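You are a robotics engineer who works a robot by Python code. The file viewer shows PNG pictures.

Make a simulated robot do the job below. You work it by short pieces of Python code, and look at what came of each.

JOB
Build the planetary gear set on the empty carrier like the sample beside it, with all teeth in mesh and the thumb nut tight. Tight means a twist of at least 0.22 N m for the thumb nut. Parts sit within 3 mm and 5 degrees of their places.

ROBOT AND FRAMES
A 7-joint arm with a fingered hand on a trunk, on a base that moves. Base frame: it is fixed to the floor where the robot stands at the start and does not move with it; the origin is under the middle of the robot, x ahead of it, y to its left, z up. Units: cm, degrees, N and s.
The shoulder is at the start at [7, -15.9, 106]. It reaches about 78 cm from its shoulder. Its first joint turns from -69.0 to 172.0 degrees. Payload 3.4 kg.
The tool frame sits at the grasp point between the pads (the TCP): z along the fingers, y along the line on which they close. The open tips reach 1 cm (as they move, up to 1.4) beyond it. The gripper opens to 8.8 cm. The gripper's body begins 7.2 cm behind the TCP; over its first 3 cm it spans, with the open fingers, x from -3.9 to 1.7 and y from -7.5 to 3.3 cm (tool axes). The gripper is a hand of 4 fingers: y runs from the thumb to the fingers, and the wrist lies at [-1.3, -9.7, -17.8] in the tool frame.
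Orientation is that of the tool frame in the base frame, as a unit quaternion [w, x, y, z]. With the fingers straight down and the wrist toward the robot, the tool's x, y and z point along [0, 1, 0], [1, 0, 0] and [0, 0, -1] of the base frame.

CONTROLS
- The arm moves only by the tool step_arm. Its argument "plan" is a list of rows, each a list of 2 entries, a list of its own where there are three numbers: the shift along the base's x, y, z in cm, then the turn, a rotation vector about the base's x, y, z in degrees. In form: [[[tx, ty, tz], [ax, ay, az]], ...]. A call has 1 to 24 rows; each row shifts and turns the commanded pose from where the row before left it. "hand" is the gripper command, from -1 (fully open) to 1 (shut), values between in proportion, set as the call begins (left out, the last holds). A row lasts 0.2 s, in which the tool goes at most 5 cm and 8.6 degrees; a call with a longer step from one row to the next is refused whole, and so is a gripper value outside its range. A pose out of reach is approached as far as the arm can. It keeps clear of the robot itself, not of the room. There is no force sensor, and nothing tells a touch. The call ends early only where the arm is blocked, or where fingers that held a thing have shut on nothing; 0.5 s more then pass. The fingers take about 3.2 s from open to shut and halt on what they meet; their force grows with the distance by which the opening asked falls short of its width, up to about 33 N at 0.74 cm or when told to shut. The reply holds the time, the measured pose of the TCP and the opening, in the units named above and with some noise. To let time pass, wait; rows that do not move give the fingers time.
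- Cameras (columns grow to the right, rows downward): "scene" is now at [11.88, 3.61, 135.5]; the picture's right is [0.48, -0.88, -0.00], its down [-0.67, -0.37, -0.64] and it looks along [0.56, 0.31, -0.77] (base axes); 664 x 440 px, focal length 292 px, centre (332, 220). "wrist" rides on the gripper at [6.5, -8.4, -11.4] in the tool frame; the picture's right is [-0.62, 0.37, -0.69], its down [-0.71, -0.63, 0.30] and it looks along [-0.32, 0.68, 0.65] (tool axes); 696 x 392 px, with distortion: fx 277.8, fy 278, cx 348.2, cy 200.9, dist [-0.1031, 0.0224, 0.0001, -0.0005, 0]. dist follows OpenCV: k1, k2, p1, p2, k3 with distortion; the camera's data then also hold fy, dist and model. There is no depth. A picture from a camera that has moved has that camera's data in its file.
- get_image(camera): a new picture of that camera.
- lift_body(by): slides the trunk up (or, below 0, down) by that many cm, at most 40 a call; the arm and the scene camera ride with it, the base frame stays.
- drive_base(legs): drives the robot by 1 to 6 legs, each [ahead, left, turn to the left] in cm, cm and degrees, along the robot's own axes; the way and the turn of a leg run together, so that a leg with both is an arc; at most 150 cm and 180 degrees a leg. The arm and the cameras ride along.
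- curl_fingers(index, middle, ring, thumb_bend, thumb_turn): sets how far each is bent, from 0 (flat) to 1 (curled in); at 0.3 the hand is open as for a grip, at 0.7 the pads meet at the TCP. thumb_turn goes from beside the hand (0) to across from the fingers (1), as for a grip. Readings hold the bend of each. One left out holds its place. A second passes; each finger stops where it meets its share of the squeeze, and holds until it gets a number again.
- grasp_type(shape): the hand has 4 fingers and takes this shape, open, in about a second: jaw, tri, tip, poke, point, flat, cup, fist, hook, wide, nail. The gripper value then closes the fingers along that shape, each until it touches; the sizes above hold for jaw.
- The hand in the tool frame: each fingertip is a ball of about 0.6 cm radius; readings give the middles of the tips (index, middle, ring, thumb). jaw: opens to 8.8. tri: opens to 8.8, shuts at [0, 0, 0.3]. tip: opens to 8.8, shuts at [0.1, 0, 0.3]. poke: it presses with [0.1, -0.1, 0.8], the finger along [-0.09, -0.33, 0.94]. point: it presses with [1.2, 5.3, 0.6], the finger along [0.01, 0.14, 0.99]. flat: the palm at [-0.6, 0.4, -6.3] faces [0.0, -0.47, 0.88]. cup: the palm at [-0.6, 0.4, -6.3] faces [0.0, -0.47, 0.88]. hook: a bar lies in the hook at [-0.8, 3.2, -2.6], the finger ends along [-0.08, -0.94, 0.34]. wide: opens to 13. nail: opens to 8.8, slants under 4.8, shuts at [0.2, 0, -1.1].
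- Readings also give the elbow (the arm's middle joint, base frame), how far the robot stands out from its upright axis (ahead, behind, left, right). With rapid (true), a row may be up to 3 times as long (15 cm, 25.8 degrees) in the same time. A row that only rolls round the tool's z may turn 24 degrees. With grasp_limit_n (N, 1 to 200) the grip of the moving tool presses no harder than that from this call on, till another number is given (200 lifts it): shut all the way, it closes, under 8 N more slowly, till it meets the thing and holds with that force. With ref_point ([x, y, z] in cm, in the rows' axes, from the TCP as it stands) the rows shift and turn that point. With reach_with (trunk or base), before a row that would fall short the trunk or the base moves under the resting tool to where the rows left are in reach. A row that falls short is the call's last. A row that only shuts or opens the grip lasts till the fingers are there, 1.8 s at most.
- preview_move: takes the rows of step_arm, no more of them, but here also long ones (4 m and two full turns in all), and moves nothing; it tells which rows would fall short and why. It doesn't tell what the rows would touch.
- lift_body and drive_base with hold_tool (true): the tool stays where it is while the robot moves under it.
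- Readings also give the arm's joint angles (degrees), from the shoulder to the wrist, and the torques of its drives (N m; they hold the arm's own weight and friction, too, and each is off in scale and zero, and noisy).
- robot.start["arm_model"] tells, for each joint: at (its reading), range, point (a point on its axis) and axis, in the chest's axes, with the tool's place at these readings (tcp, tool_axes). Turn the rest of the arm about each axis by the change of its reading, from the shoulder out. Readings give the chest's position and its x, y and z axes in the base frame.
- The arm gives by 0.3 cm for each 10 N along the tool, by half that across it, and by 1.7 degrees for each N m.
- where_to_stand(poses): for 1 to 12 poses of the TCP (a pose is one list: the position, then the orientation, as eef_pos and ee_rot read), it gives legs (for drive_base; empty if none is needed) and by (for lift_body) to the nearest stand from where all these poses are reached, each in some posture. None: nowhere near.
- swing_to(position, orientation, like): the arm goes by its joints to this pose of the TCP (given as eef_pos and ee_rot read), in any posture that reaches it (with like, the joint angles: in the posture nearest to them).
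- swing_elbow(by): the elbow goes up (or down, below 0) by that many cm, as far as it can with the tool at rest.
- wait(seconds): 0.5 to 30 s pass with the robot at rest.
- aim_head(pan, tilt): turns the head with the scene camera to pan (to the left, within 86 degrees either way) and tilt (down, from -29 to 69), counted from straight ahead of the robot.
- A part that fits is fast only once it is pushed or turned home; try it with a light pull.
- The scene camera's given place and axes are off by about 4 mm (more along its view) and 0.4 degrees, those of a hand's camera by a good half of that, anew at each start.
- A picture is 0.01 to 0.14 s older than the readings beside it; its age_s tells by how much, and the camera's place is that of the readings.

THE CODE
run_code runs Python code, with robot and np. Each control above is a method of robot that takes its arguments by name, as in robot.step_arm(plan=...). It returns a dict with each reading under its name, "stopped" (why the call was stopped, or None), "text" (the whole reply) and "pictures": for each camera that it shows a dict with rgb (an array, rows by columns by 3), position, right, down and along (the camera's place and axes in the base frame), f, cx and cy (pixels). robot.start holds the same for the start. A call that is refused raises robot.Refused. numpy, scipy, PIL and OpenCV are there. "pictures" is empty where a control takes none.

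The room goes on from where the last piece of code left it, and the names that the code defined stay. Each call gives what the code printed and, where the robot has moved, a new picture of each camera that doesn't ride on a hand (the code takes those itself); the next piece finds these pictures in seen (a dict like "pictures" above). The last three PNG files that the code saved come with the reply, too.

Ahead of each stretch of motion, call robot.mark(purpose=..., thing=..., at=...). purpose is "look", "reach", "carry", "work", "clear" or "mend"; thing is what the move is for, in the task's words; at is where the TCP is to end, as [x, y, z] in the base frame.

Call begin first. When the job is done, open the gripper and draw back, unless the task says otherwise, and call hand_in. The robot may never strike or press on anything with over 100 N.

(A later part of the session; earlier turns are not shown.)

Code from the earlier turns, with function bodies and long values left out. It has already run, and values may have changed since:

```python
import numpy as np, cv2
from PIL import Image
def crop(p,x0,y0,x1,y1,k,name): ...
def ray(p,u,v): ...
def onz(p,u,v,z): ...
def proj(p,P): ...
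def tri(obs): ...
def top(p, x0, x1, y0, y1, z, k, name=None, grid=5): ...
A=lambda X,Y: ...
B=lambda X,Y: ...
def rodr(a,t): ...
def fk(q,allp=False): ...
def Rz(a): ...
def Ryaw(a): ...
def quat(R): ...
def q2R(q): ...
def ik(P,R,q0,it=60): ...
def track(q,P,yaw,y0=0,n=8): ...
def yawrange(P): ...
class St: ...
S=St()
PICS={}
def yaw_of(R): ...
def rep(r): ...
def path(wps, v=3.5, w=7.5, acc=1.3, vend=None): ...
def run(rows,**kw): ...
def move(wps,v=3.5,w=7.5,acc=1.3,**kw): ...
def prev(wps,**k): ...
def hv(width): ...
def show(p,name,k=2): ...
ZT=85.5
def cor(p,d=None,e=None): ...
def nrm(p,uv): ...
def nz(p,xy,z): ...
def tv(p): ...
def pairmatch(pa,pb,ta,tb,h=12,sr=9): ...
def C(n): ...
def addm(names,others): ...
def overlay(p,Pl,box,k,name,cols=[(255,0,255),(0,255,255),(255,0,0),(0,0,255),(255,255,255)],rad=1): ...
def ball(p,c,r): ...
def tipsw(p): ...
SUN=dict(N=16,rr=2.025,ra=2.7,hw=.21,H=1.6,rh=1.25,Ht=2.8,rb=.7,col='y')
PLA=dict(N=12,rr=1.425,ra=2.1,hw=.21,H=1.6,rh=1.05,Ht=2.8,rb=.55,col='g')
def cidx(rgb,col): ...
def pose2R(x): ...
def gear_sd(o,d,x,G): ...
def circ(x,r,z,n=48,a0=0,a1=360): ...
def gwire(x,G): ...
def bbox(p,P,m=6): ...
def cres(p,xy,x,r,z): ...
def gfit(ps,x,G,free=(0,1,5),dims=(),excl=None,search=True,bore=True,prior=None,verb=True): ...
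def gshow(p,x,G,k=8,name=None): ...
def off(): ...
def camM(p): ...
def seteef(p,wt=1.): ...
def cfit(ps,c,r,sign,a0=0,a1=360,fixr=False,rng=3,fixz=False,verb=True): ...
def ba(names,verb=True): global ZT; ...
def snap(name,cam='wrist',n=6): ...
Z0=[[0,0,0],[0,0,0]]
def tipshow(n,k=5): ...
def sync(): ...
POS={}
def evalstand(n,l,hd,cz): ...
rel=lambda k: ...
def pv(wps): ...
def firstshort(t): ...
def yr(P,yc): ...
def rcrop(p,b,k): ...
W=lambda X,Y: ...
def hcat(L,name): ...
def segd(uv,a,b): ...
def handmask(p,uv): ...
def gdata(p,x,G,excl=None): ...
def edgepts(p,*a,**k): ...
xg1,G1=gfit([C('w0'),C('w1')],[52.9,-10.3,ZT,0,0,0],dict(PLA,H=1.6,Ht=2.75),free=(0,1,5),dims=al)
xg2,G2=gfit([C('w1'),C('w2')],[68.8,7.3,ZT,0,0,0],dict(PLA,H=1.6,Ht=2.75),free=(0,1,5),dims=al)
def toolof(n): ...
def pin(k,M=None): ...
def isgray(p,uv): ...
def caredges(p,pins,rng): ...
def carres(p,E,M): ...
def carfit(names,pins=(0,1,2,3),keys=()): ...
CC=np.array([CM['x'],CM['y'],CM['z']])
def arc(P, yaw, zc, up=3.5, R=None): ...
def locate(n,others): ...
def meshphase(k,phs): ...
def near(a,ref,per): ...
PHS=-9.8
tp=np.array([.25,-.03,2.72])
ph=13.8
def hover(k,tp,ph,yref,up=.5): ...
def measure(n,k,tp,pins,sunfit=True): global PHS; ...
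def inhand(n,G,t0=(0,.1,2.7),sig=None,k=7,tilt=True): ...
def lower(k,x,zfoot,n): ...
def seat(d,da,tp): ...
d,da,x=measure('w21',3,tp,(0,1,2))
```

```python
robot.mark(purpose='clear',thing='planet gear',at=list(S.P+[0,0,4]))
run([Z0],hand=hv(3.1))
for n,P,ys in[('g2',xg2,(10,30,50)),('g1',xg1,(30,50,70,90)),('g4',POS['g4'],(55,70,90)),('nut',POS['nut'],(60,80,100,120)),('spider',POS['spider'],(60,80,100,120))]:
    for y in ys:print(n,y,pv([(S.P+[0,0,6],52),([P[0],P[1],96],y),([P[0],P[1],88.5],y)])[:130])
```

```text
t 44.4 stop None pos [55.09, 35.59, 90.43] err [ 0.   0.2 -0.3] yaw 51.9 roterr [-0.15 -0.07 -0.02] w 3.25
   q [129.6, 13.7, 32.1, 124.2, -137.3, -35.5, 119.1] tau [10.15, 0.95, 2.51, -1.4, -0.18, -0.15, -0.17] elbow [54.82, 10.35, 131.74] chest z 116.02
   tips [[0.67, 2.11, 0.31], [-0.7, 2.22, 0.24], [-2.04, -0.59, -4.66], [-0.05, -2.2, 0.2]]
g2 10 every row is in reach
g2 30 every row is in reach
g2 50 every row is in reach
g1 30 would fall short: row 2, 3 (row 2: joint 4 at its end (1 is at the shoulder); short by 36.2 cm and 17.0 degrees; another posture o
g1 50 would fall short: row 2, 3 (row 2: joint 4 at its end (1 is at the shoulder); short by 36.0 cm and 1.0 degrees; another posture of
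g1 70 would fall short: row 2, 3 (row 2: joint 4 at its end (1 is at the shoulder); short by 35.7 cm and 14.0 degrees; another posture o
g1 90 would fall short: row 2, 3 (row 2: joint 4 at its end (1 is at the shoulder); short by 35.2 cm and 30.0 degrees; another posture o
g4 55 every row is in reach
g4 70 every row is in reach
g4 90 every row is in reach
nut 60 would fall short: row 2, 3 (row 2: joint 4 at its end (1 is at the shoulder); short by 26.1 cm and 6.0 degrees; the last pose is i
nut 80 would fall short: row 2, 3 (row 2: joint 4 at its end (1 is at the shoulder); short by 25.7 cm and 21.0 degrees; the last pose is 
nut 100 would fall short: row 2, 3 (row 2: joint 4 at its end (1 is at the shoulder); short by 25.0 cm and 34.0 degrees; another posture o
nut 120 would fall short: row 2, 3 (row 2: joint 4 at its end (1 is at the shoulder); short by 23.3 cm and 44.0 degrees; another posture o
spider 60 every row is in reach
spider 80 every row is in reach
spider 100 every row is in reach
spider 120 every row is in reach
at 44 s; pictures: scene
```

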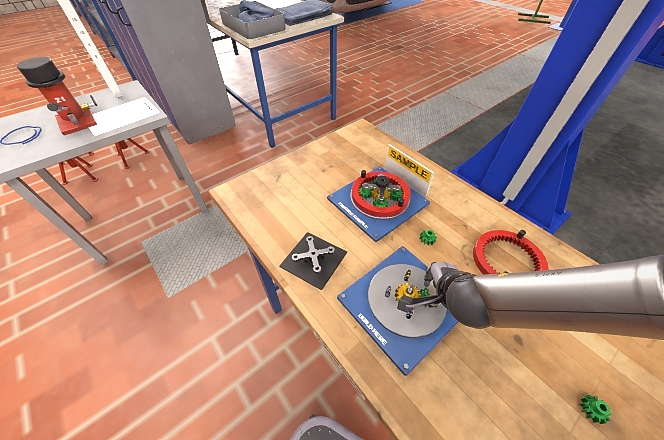

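```python
def approach(xg,y,n,up=2.2):
    robot.mark(purpose='reach',thing='planet gear',at=[xg[0],xg[1],88.6])
    move(arc([xg[0]-.05,xg[1]-.15,91.8],y,96.5,up=up),v=4.2,hand=hv(3.2))
    snap(n);p=C(n);x,_=gfit([p],np.r_[xg[:2],ZT,0,0,0],PLA)
    hcat([gshow(p,x,PLA,6),p['rgb']],'a.png');return x
xg2=approach(xg2,40,'w22')
```

```text
t 48.8 stop None pos [68.66, 7.43, 91.78] err [-0.05  0.25 -0.02] yaw 40.2 roterr [0.15 0.06 0.2 ] w 3.29
   q [130.9, 111.4, 42.7, 129.5, -119.2, -57.5, 22.5] tau [3.53, -5.7, 4.83, 1.4, -0.01, 0.43, -0.21] elbow [44.58, -23.35, 108.94] chest z 116.15
   tips [[0.71, 2.21, 0.37], [-0.7, 2.22, 0.24], [-2.04, -0.59, -4.66], [-0.05, -2.2, 0.2]]
fit [68.7   7.27 85.94  0.    0.   10.15] {} rms 0.125
at 49 s; pictures: scene, a.png
```

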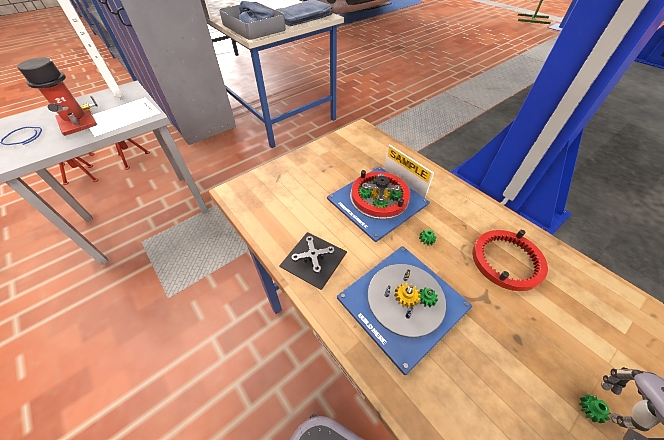

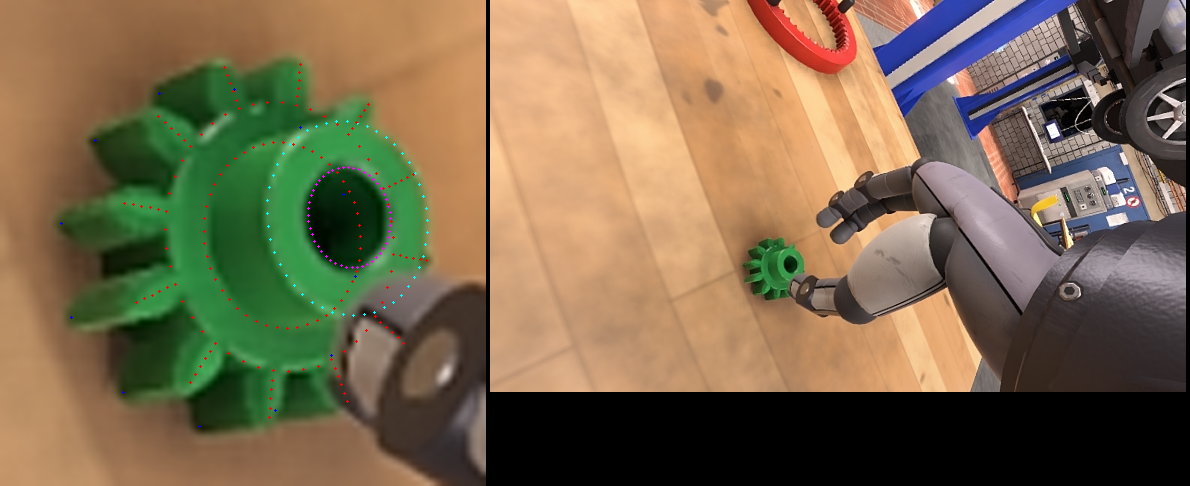

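```python
def grasp(xg,n):
    move([(np.r_[xg[:2],ZT+2.64]-S.R@[0.04,.03,0]-.9*off(),None)],v=1.4,acc=.7)
    run([Z0],hand=1,grasp_limit_n=11)
    snap(n);x,t,im=inhand(n,PLA,(0,.05,.5*(2.68+S.r['eef_pos'][2]-ZT)));hcat([im,tipshow(n)],'a.png')
    return t,(x[5]-yaw_of(S.R))%30
snap('s22','scene');q=C('s22');xq,_=gfit([q],np.r_[CC,0,0,0],SUN,bore=False);xq,_=gfit([q],np.r_[pin(3),0,0,0],PLA,bore=False)
tp,ph=grasp(xg2,'w23')
print(pv([(S.P+[0,0,7],40),(pin(2)+[0,0,9],100),(pin(2)+[0,0,2.7],100)]))
```

```text
fit [51.34 37.88 87.85  0.    0.   -9.5 ] {} rms 0.328
fit [54.95 35.68 87.85  0.    0.   11.11] {} rms 0.233
t 50.1 stop None pos [68.73, 7.3, 88.44] err [-0.02  0.3  -0.16] yaw 40.2 roterr [0.26 0.01 0.2 ] w 3.29
   q [129.7, 110.5, 37.1, 127.3, -123.6, -51.5, 24.1] tau [2.59, -5.38, 4.63, 1.71, -0.14, 0.51, -0.07] elbow [44.83, -23.49, 109.28] chest z 116.15
   tips [[0.71, 2.21, 0.37], [-0.7, 2.22, 0.24], [-2.04, -0.59, -4.66], [-0.05, -2.2, 0.2]]
t 51.4 stop None pos [68.71, 7.27, 88.49] err [-0.04  0.27 -0.11] yaw 40.2 roterr [0.26 0.01 0.2 ] w 2.21
   q [129.7, 110.6, 37.2, 127.3, -123.5, -51.6, 24.1] tau [2.26, -4.77, 4.33, 1.87, -0.03, 0.42, -0.15] elbow [44.83, -23.49, 109.28] chest z 116.15
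   tips [[0.75, 1.39, 0.29], [-0.65, 1.59, 0.29], [-2.11, -0.59, -5.01], [0.1, -2.05, 0.27]]
w23 world [ 68.58   7.17  85.88   0.     0.   -18.89] | tool: foot [ 0.   -0.17  2.61] phase-yaw 0.9 | with tilt [ 68.63   7.2   85.88   0.84  -1.21 -18.23]
every row is in reach
at 51 s; pictures: scene, a.png
```

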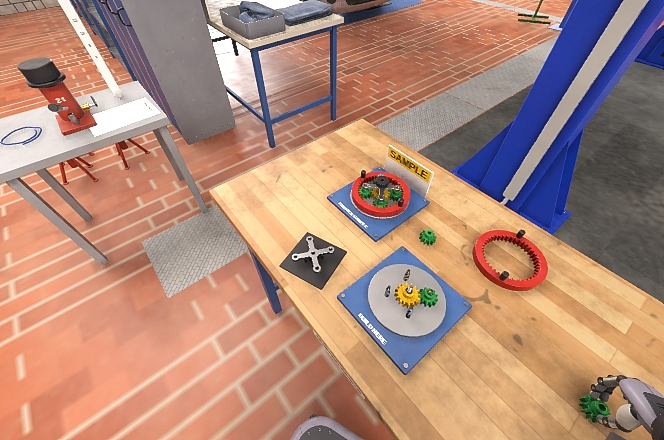

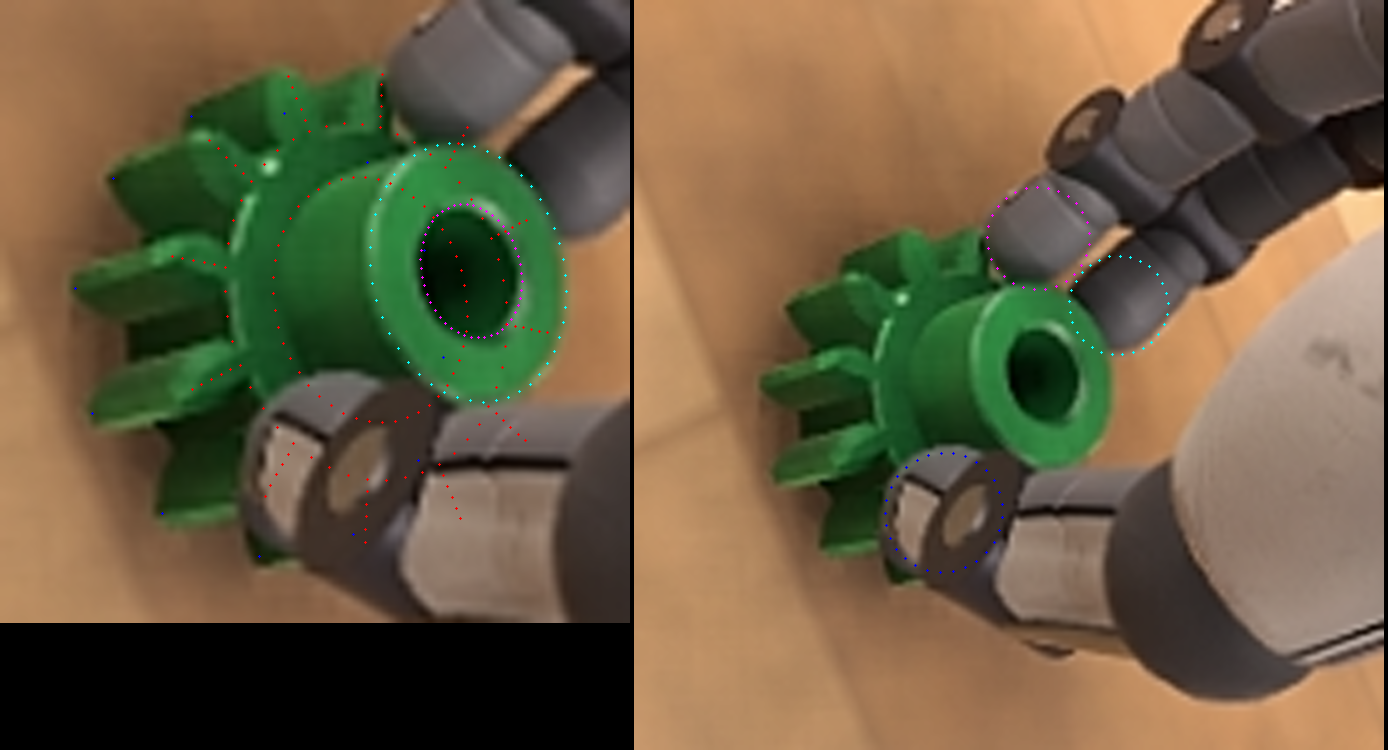

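```python
robot.mark(purpose='mend',thing='planet gear',at=[68.65,7.2,88.7])
run([[list(S.R@[0,-.08,-.22]),[0,0,0]]],hand=hv(2.9))
run([Z0],hand=1,grasp_limit_n=11)
n='w24';snap(n);x,tp,im=inhand(n,PLA,(0,.05,2.72));hcat([im,tipshow(n)],'a.png');ph=(x[5]-yaw_of(S.R))%30
```

```text
t 52.2 stop None pos [68.68, 7.32, 88.65] err [-0.01  0.37 -0.17] yaw 40.2 roterr [0.15 0.06 0.2 ] w 2.52
   q [129.5, 110.9, 37.7, 127.6, -123.3, -52.0, 23.9] tau [2.89, -4.91, 4.71, 1.86, -0.11, 0.43, -0.13] elbow [44.8, -23.32, 109.21] chest z 116.15
   tips [[0.69, 1.99, 0.34], [-0.62, 2.02, 0.29], [-2.08, -0.6, -4.58], [-0.03, -2.12, 0.27]]
t 53.9 stop None pos [68.69, 7.32, 88.64] err [ 0.    0.37 -0.18] yaw 40.2 roterr [0.15 0.06 0.2 ] w 1.39
   q [129.5, 110.9, 37.7, 127.6, -123.3, -51.9, 23.9] tau [3.12, -5.27, 4.79, 2.01, -0.1, 0.45, -0.15] elbow [44.8, -23.32, 109.21] chest z 116.15
   tips [[0.84, 1.21, 0.3], [-0.75, 1.32, 0.27], [-2.07, -0.55, -5.19], [0.01, -1.22, 0.22]]
w24 world [68.92  7.47 85.92  0.    0.   14.57] | tool: foot [-0.04  0.27  2.72] phase-yaw 4.4 | with tilt [68.92  7.45 85.92 -0.53  0.1  14.17]
at 54 s; pictures: scene, a.png
```

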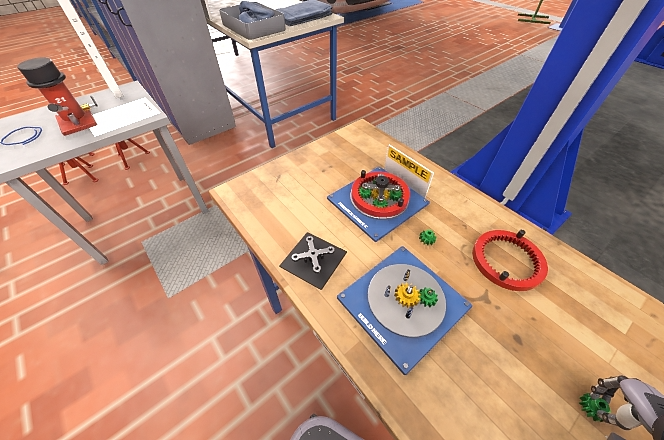

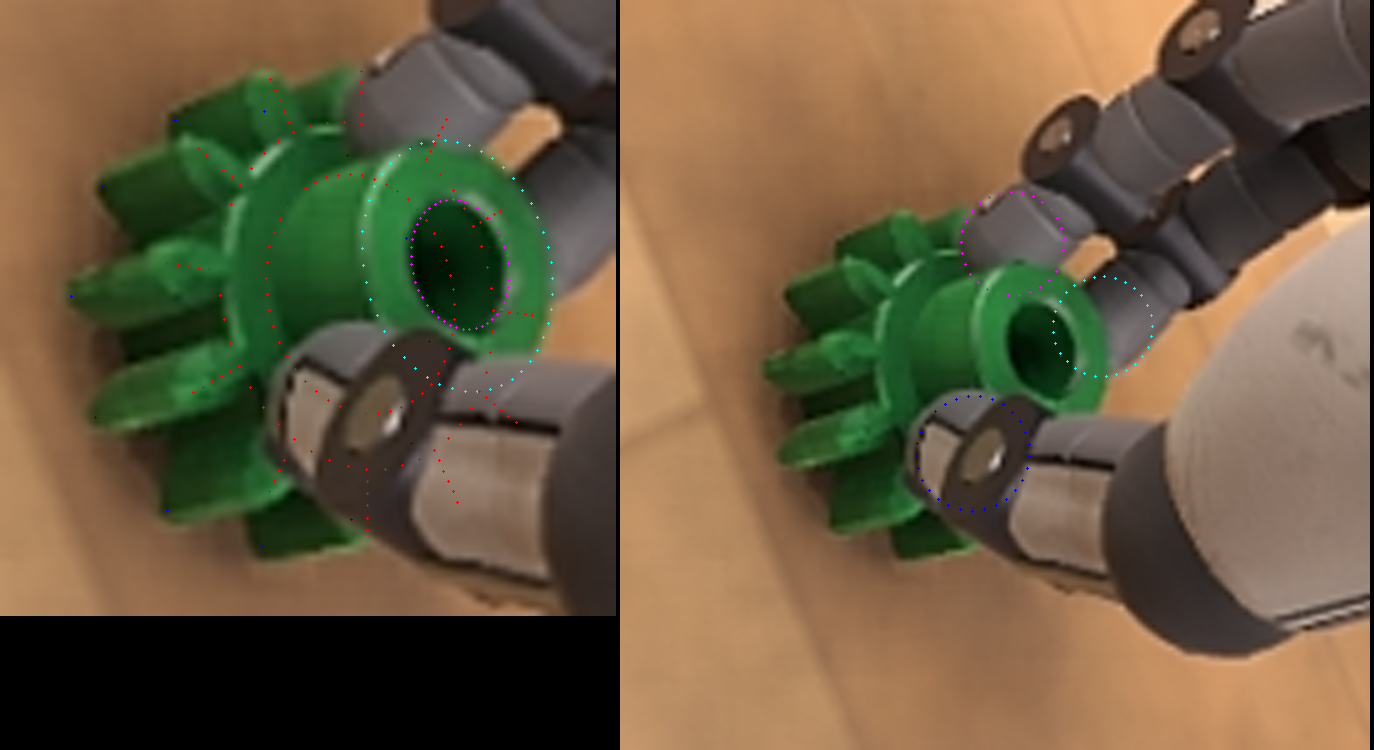

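```python
robot.mark(purpose='carry',thing='planet gear',at=list(pin(2)+[0,0,2.7]))
PHS=-8.8
hover(2,tp,ph,103,up=2)
d,da,x=measure('w25',2,tp,(1,2))
```

```text
yaw 97.0596547541678
t 58.0 stop None pos [49.1, 34.06, 95.74] err [ 0.05  0.16 -0.23] yaw 96.9 roterr [-0.22 -0.13 -0.18] w 1.23
   q [119.3, 41.9, 54.0, 129.2, -101.9, -31.1, 31.0] tau [10.04, -0.66, 4.57, -0.99, -0.04, 0.42, -0.18] elbow [59.7, -0.63, 125.61] chest z 116.16
   tips [[0.69, 1.2, 0.25], [-0.75, 1.32, 0.27], [-2.09, -0.45, -5.52], [-0.07, -1.32, 0.32]]
{} {'w25': array([ 0.06,  0.02,  0.02,  0.02, -0.08, -0.03])} 141 med 0.33
w25 world [49.25 34.24 93.05  0.    0.   10.48] | tool: foot [-0.08  0.16  2.72] phase-yaw 3.6 | with tilt [49.27 34.18 93.05 -1.97 -1.08  9.21]
fit [51.41 37.87 87.85  0.    0.   -3.12] {} rms 0.101
to go [-0.09  0.05 -5.2 ] turn -6.414293333954648
at 58 s; pictures: scene, a.png
```

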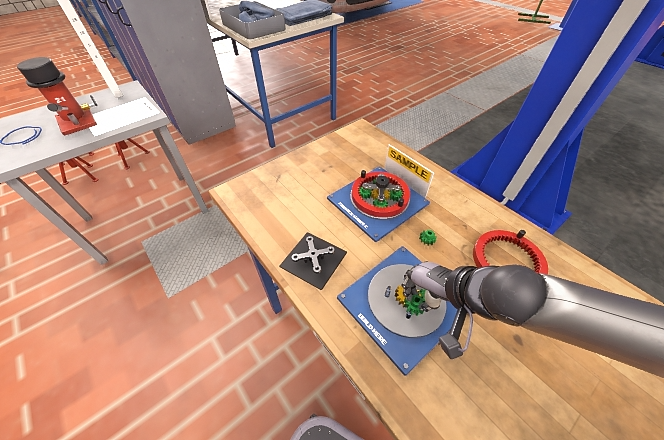

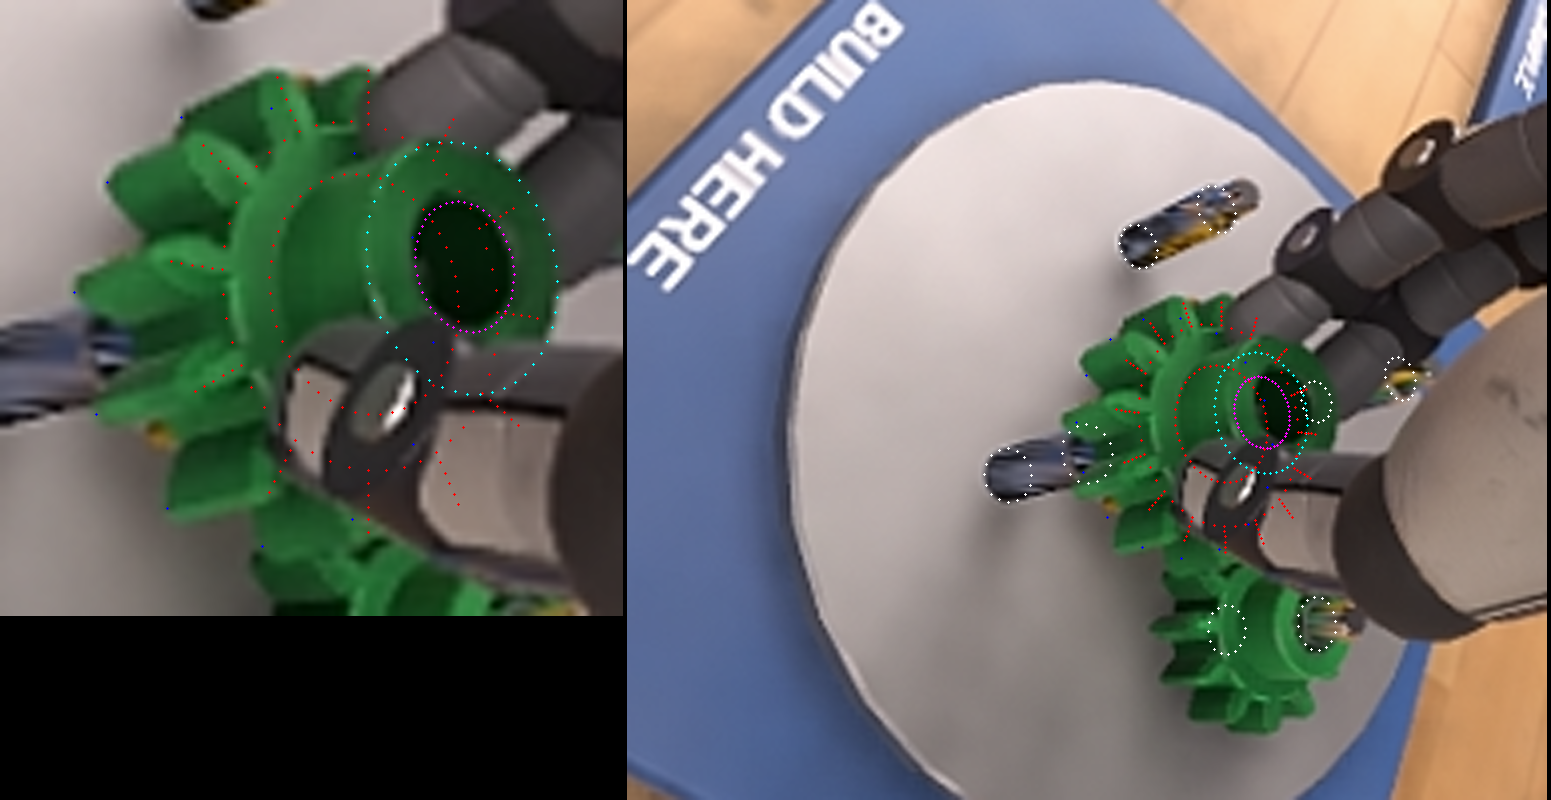

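```python
PHS=-8.8
lower(2,x,2.1,'w25')
d,da,x=measure('w26',2,tp,(1,),sunfit=False)
```

```text
t 59.5 stop None pos [48.98, 34.25, 92.63] err [ 0.02  0.3  -0.25] yaw 98.3 roterr [-0.23 -0.02  0.05] w 1.2
   q [114.7, 40.6, 52.2, 127.8, -109.1, -28.5, 33.2] tau [9.08, -1.13, 4.59, -0.28, -0.13, 0.43, -0.11] elbow [60.31, 0.11, 124.08] chest z 116.16
   tips [[0.69, 1.2, 0.25], [-0.73, 1.36, 0.26], [-2.09, -0.45, -5.52], [-0.13, -1.27, 0.21]]
{} {'w26': array([ 0.09, -0.03,  0.05, -0.01, -0.12, -0.01])} 110 med 0.44
w26 world [ 49.16  34.36  89.96   0.     0.   -16.36] | tool: foot [-0.07  0.14  2.72] phase-yaw 5.4 | with tilt [ 49.15  34.3   89.96  -2.11  -0.03 -16.87]
fit [ 51.41  37.87  87.85   0.     0.   -14.51] {} rms 0.313
to go [ 0.   -0.06 -2.11] turn -2.0077980762575187
at 60 s; pictures: scene, a.png
```

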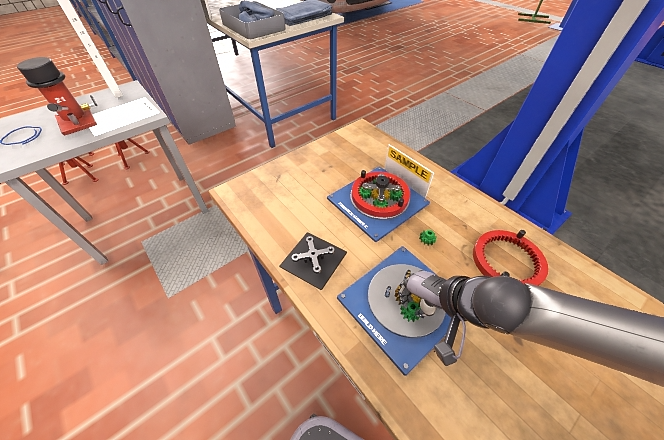

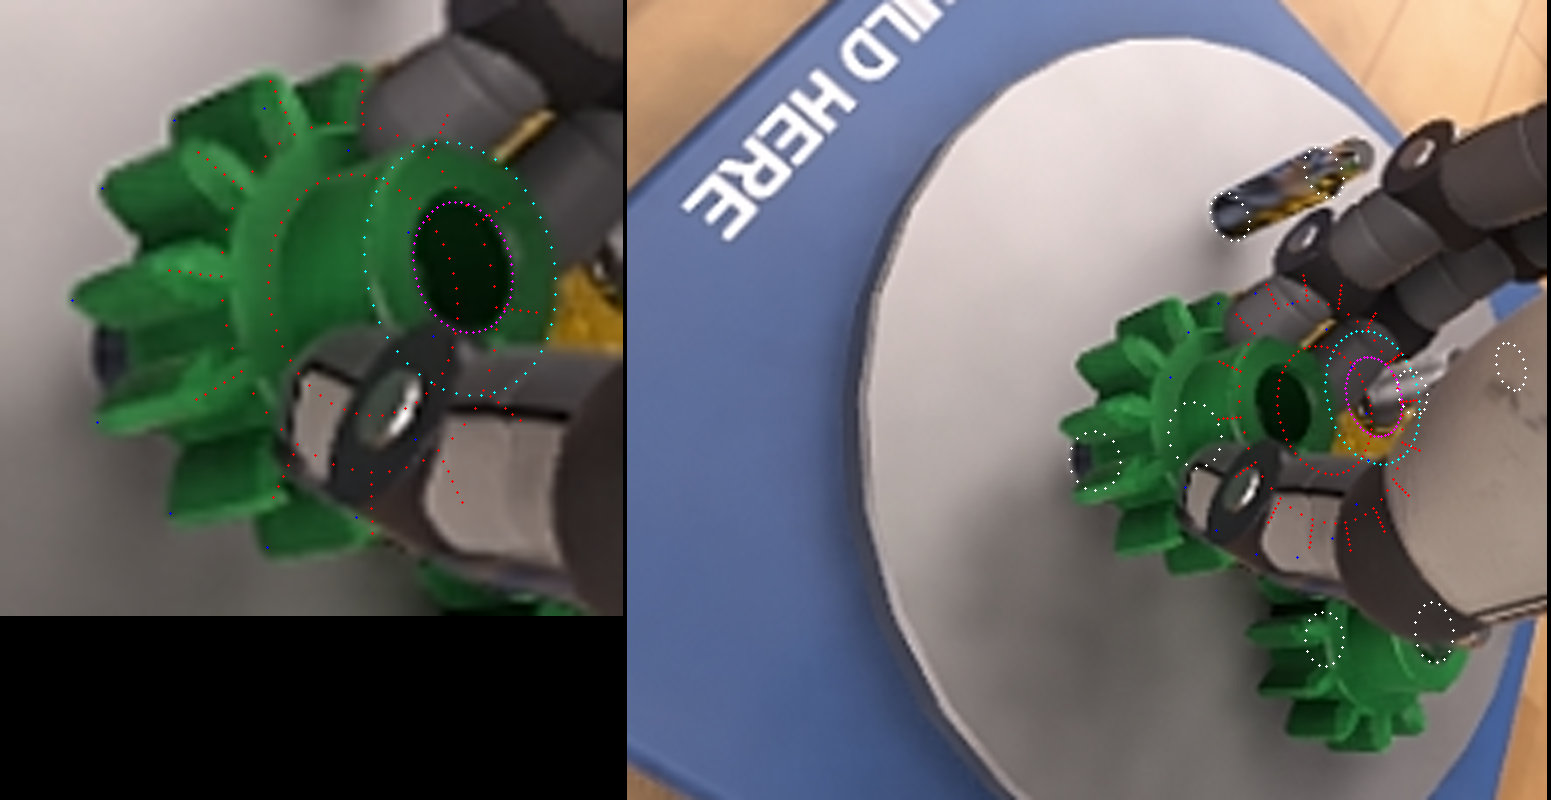

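```python
seat(d,da*.6,tp)
d,da,x=measure('w27',2,tp,(1,),sunfit=False)
```

```text
t 61.0 stop None pos [49.08, 34.27, 90.61] err [ 0.12  0.35 -0.18] yaw 97.3 roterr [-0.12  0.11  0.33] w 1.19
   q [110.5, 40.4, 52.2, 127.0, -116.6, -28.7, 38.4] tau [9.01, -0.87, 4.74, -0.02, -0.14, 0.35, -0.13] elbow [60.4, 0.7, 122.56] chest z 116.16
   tips [[0.69, 1.2, 0.25], [-0.73, 1.36, 0.26], [-2.09, -0.45, -5.52], [-0.13, -1.27, 0.21]]
{} {'w27': array([ 0.05, -0.01,  0.03, -0.07, -0.11,  0.01])} 107 med 0.55
w27 world [ 49.18  34.39  87.92   0.     0.   -17.22] | tool: foot [-0.05  0.14  2.72] phase-yaw 5.4 | with tilt [ 49.18  34.33  87.92  -2.31  -0.35 -17.96]
fit [ 51.41  37.87  87.85   0.     0.   -14.41] {} rms 0.004
to go [-0.02 -0.09 -0.07] turn -1.147267826282171
at 61 s; pictures: scene, a.png
```

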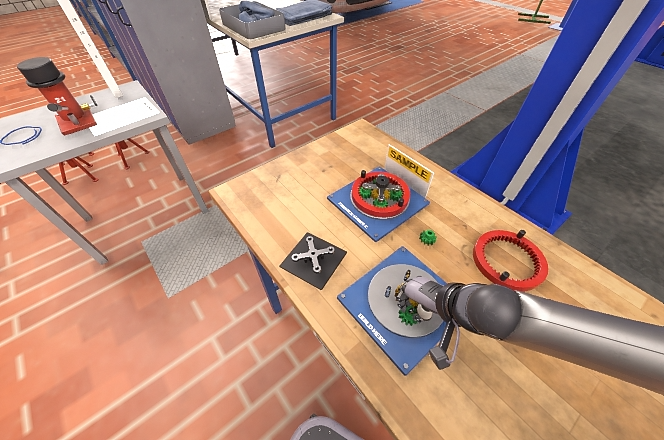

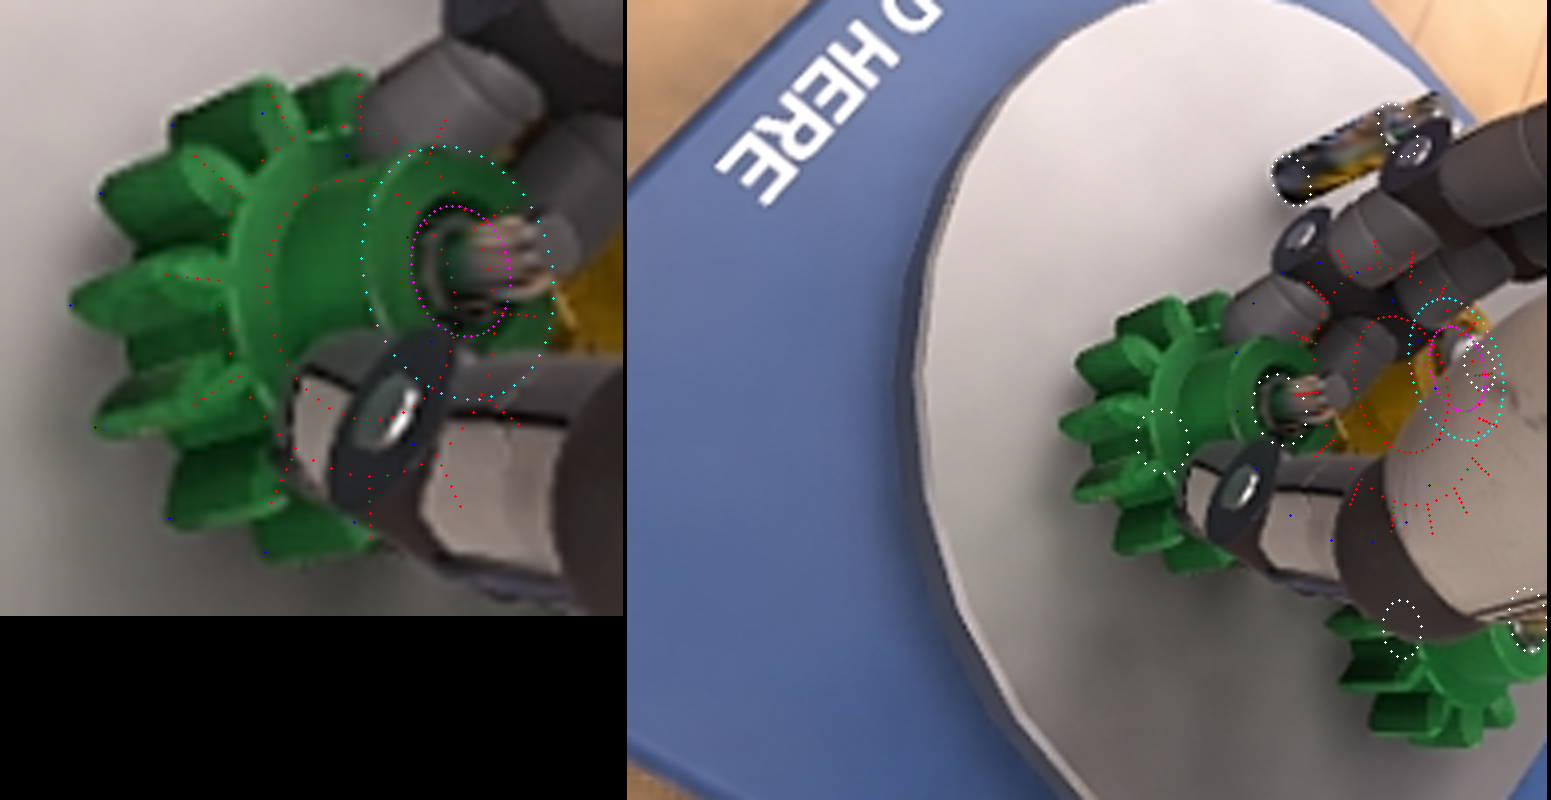

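```python
robot.mark(purpose='clear',thing='planet gear',at=list(S.P+[0,0,4]))
run([Z0],hand=hv(3.1))
xg4,_=gfit([C('w19')],np.r_[POS['g4'][:2],ZT,0,0,0],PLA)
xg4=approach(xg4,72,'w28',up=3.2)
snap('s28','scene')
```

```text
t 62.5 stop None pos [49.07, 34.27, 90.61] err [ 0.11  0.35 -0.18] yaw 97.3 roterr [-0.12  0.11  0.33] w 2.91
   q [110.5, 40.4, 52.3, 127.0, -116.6, -28.8, 38.4] tau [9.61, -0.75, 4.39, 0.17, -0.09, 0.35, -0.17] elbow [60.4, 0.7, 122.56] chest z 116.16
   tips [[0.69, 2.09, 0.42], [-0.64, 2.06, 0.27], [-2.1, -0.63, -4.72], [0.02, -2.18, 0.27]]
fit [66.11 49.08 85.94  0.    0.   -0.56] {} rms 0.170
t 65.1 stop None pos [66.3, 49.12, 91.67] err [ 0.24  0.19 -0.13] yaw 71.9 roterr [-0.02 -0.11 -0.06] w 2.88
   q [101.5, 15.9, 57.5, 72.0, -82.9, -30.9, 21.4] tau [13.52, -0.26, 4.3, -1.95, -0.13, 0.51, -0.12] elbow [58.74, 12.7, 120.12] chest z 116.01
   tips [[0.69, 2.09, 0.42], [-0.64, 2.06, 0.27], [-2.1, -0.63, -4.72], [0.02, -2.18, 0.27]]
fit [66.16 49.05 85.94  0.    0.   -1.64] {} rms 0.154
at 65 s; pictures: scene, a.png
```

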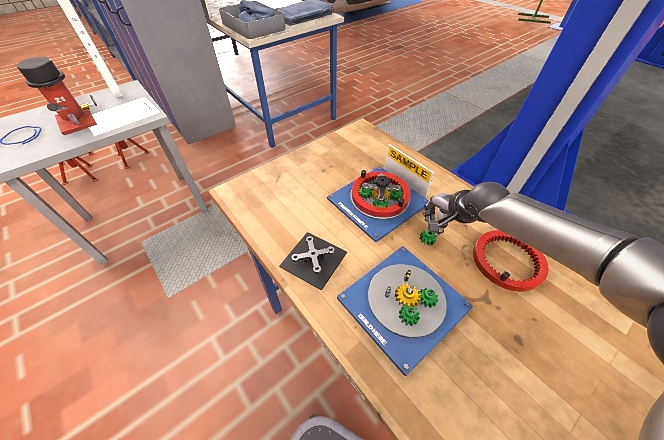

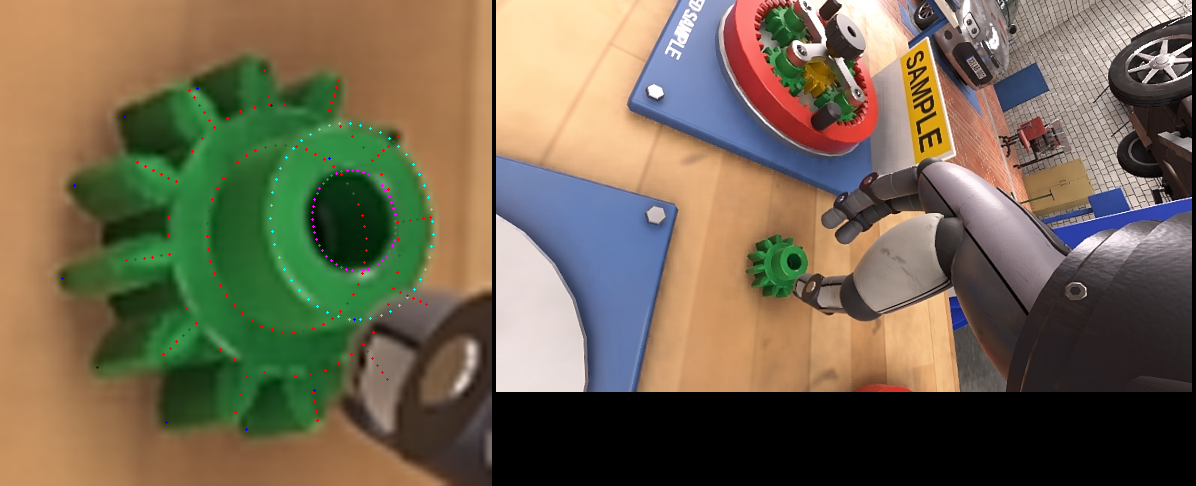

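```python
q=C('s28');gfit([q],np.r_[CC,0,0,0],SUN,bore=False)
for k in(2,3):gfit([q],np.r_[pin(k),0,0,0],PLA,bore=False)
Image.fromarray(rcrop(PICS['w28'],(200,0,400,165),7)).save('b.png')
def grasp(xg,n):
    move([(np.r_[xg[:2],ZT+2.78]-S.R@[0.02,.0,0]-.9*off(),None)],v=1.4,acc=.7)
    run([Z0],hand=1,grasp_limit_n=11)
    snap(n);x,t,im=inhand(n,PLA,(0,.05,.5*(2.75+S.r['eef_pos'][2]-ZT)));hcat([im,tipshow(n)],'a.png')
    return t,(x[5]-yaw_of(S.R))%30
tp,ph=grasp(xg4,'w29')
```

```text
fit [51.38 37.91 87.85  0.    0.   -7.64] {} rms 0.341
fit [49.18 34.32 87.85  0.    0.   10.91] {} rms 0.155
fit [54.96 35.69 87.85  0.    0.   10.23] {} rms 0.235
t 67.1 stop None pos [66.11, 49.13, 88.65] err [ 0.15  0.26 -0.19] yaw 71.9 roterr [-0.02 -0.11 -0.06] w 2.88
   q [98.0, 15.2, 57.2, 70.7, -86.4, -28.7, 23.2] tau [14.46, 0.7, 4.18, -1.13, -0.07, 0.39, -0.07] elbow [58.45, 13.31, 118.45] chest z 116.03
   tips [[0.69, 2.09, 0.42], [-0.64, 2.06, 0.27], [-2.1, -0.63, -4.72], [0.02, -2.18, 0.27]]
t 68.7 stop None pos [66.12, 49.11, 88.68] err [ 0.16  0.24 -0.16] yaw 71.9 roterr [-0.02 -0.11 -0.06] w 0.91
   q [98.0, 15.2, 57.2, 70.7, -86.4, -28.7, 23.2] tau [13.47, -0.06, 4.14, -1.69, -0.01, 0.41, -0.14] elbow [58.45, 13.31, 118.45] chest z 116.03
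   tips [[0.81, 1.12, 0.35], [-0.71, 1.01, 0.3], [-2.04, -0.62, -5.1], [-0.14, -1.39, 0.25]]
w29 world [66.04 49.11 85.94  0.    0.    2.24] | tool: foot [ 0.08 -0.03  2.74] phase-yaw 20.3 | with tilt [66.12 49.13 85.94  0.04 -3.06  1.31]
at 69 s; pictures: scene, b.png, a.png
```

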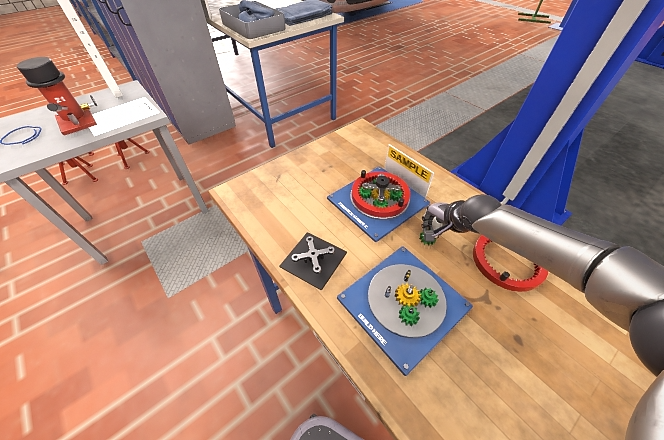

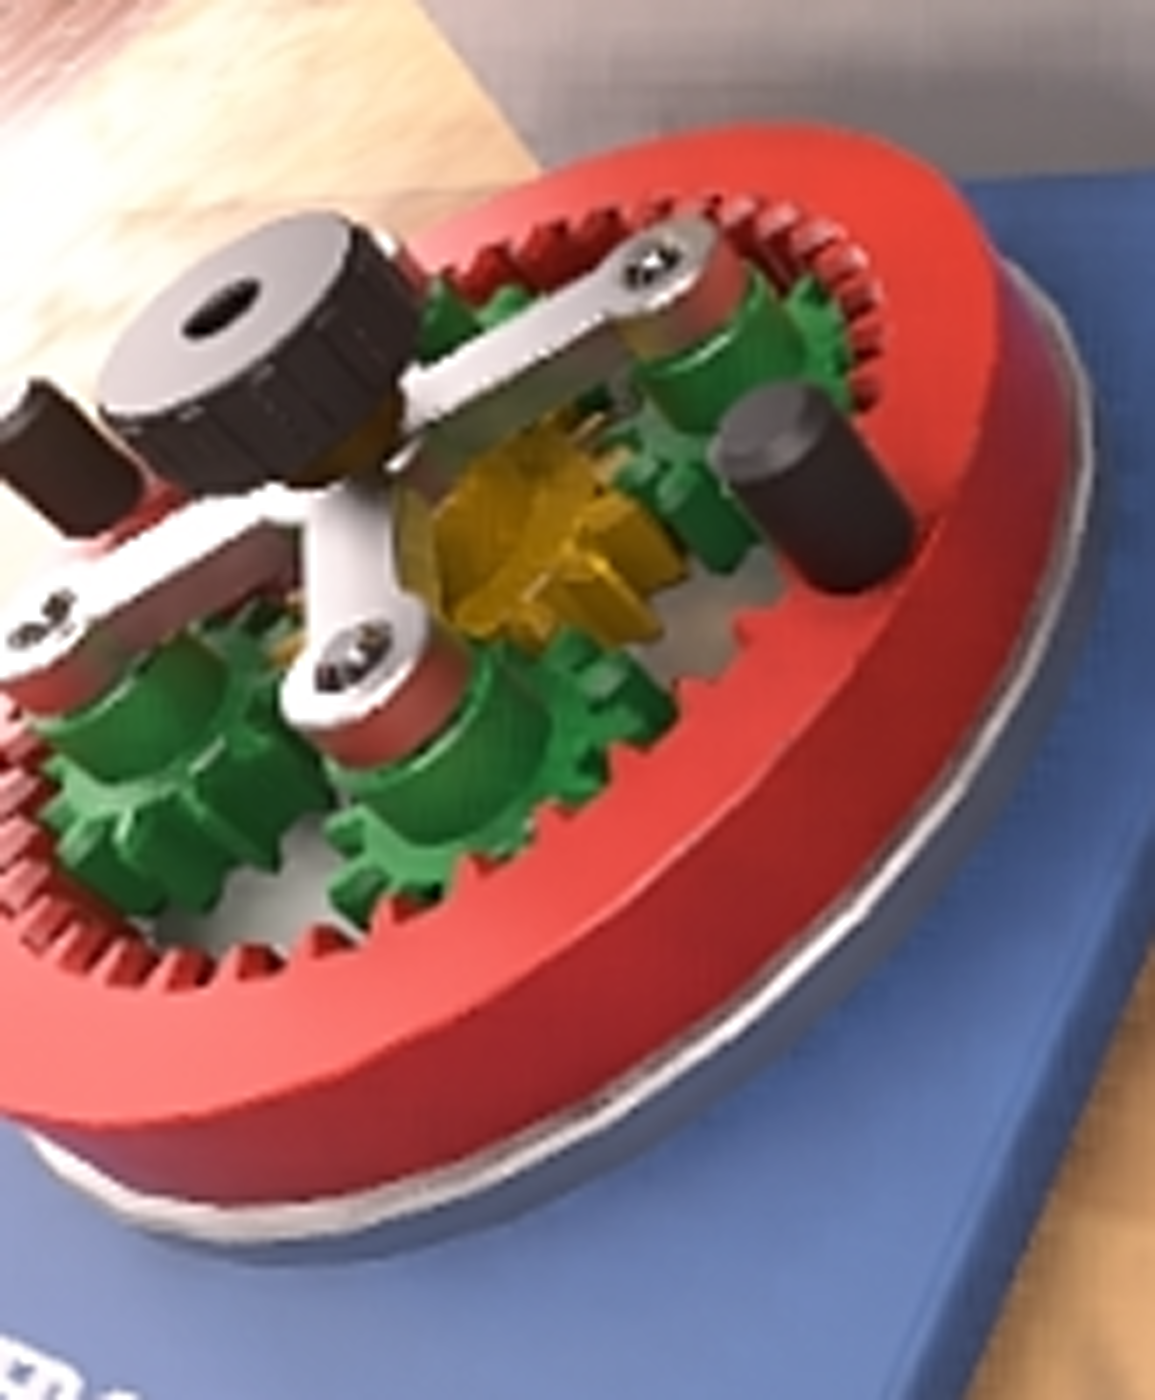

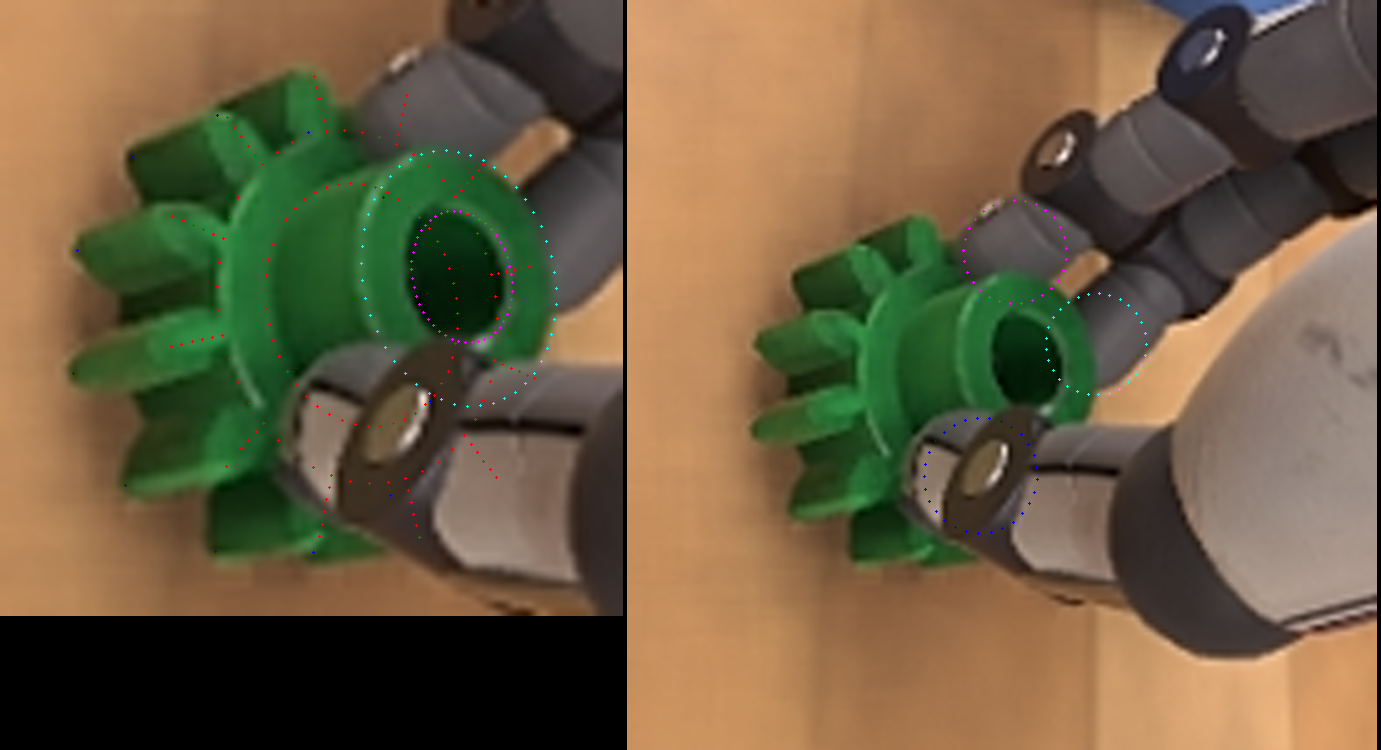

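```python
robot.mark(purpose='carry',thing='planet gear',at=list(pin(1)+[0,0,2.7]))
PHS=-8.2
hover(1,tp,ph,75,up=4)
d,da,x=measure('w30',1,tp,(1,),sunfit=False)
```

```text
yaw 80.58916601265499
t 72.0 stop None pos [47.7, 40.17, 95.71] err [-0.12  0.16 -0.29] yaw 80.5 roterr [-0.02 -0.23 -0.11] w 0.88
   q [120.0, 24.9, 55.9, 122.8, -116.5, -37.1, 68.7] tau [9.94, 0.97, 3.93, -1.37, -0.28, 0.28, -0.22] elbow [58.4, 7.06, 127.79] chest z 115.98
   tips [[0.81, 1.12, 0.35], [-0.79, 0.98, 0.3], [-2.0, -0.37, -5.43], [-0.14, -1.39, 0.25]]
{} {'w30': array([ 0.14,  0.06,  0.09,  0.04, -0.15, -0.02])} 85 med 0.53
w30 world [ 47.81  40.21  93.09   0.     0.   -16.34] | tool: foot [ 0.07 -0.04  2.74] phase-yaw 23.2 | with tilt [ 47.92  40.18  93.09  -1.4   -3.79 -19.07]
fit [51.41 37.87 87.85  0.    0.   -7.25] {} rms 0.340
to go [ 0.02 -0.1  -5.23] turn -2.8291206728315714
at 72 s; pictures: scene, a.png
```

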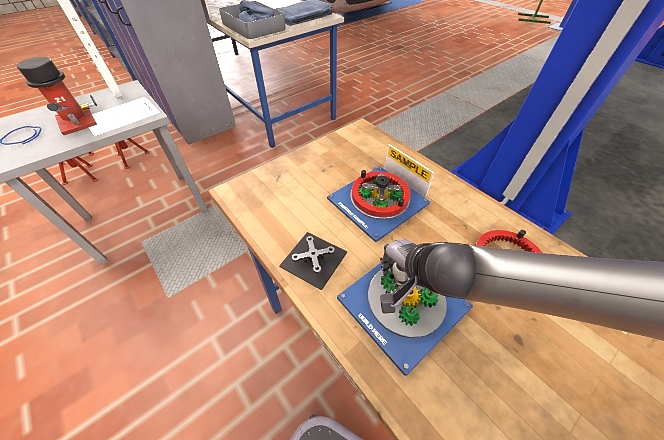

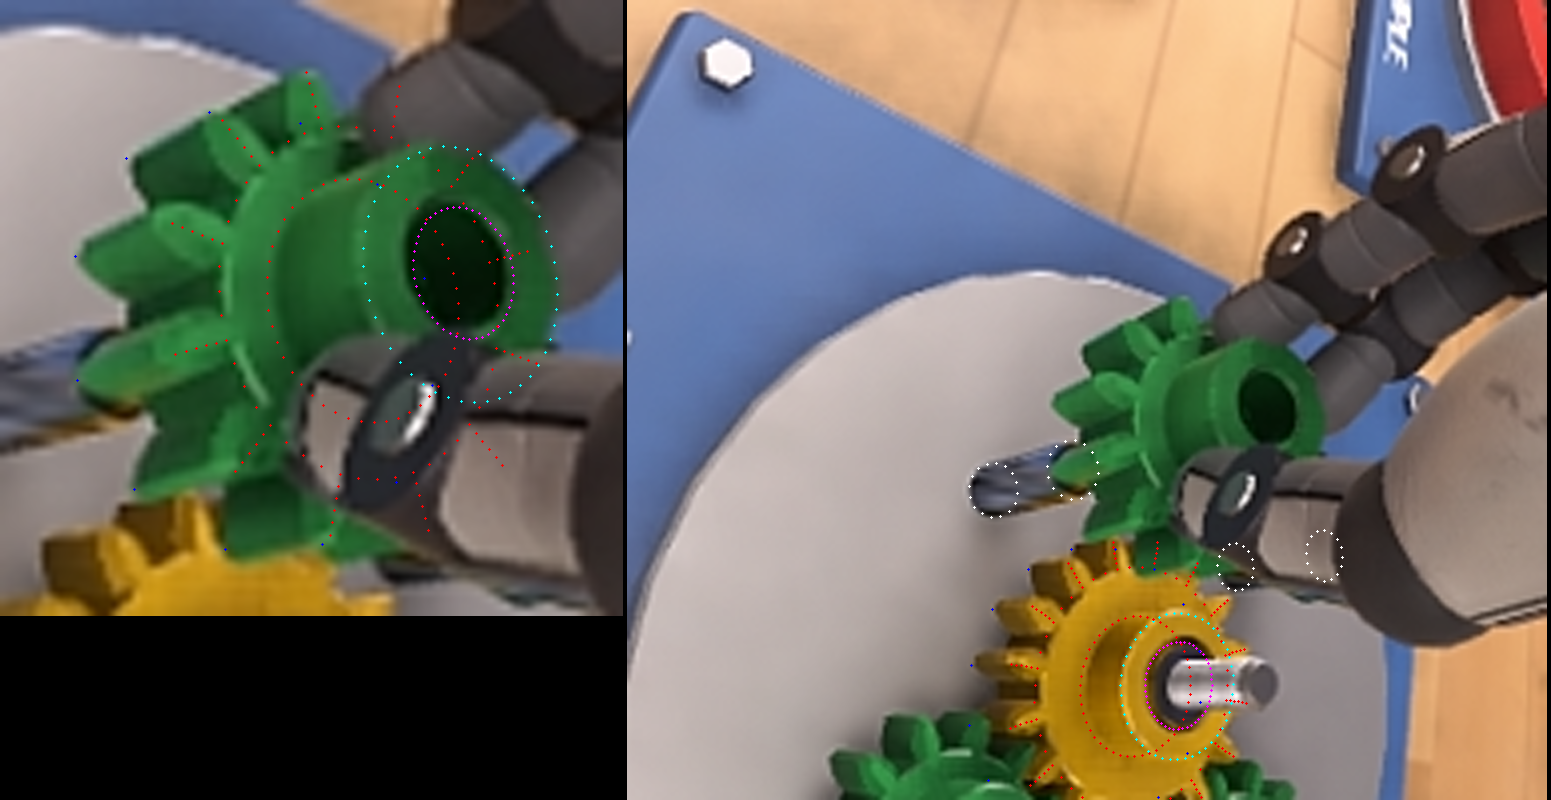

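```python
p=C('w30');x2,_=gfit([p],x,PLA,free=(0,1,3,4,5),search=False);x3,_=gfit([p],x2,PLA,free=range(6),search=False)
hcat([gshow(p,x2,PLA,8),gshow(p,x3,PLA,8)],'a.png')
```

```text
fit [ 47.92  40.18  93.09  -1.4   -3.79 -19.07] {} rms 0.161
fit [ 47.9   40.16  93.13  -1.27  -4.17 -19.25] {} rms 0.159
at 72 s; pictures: a.png
```

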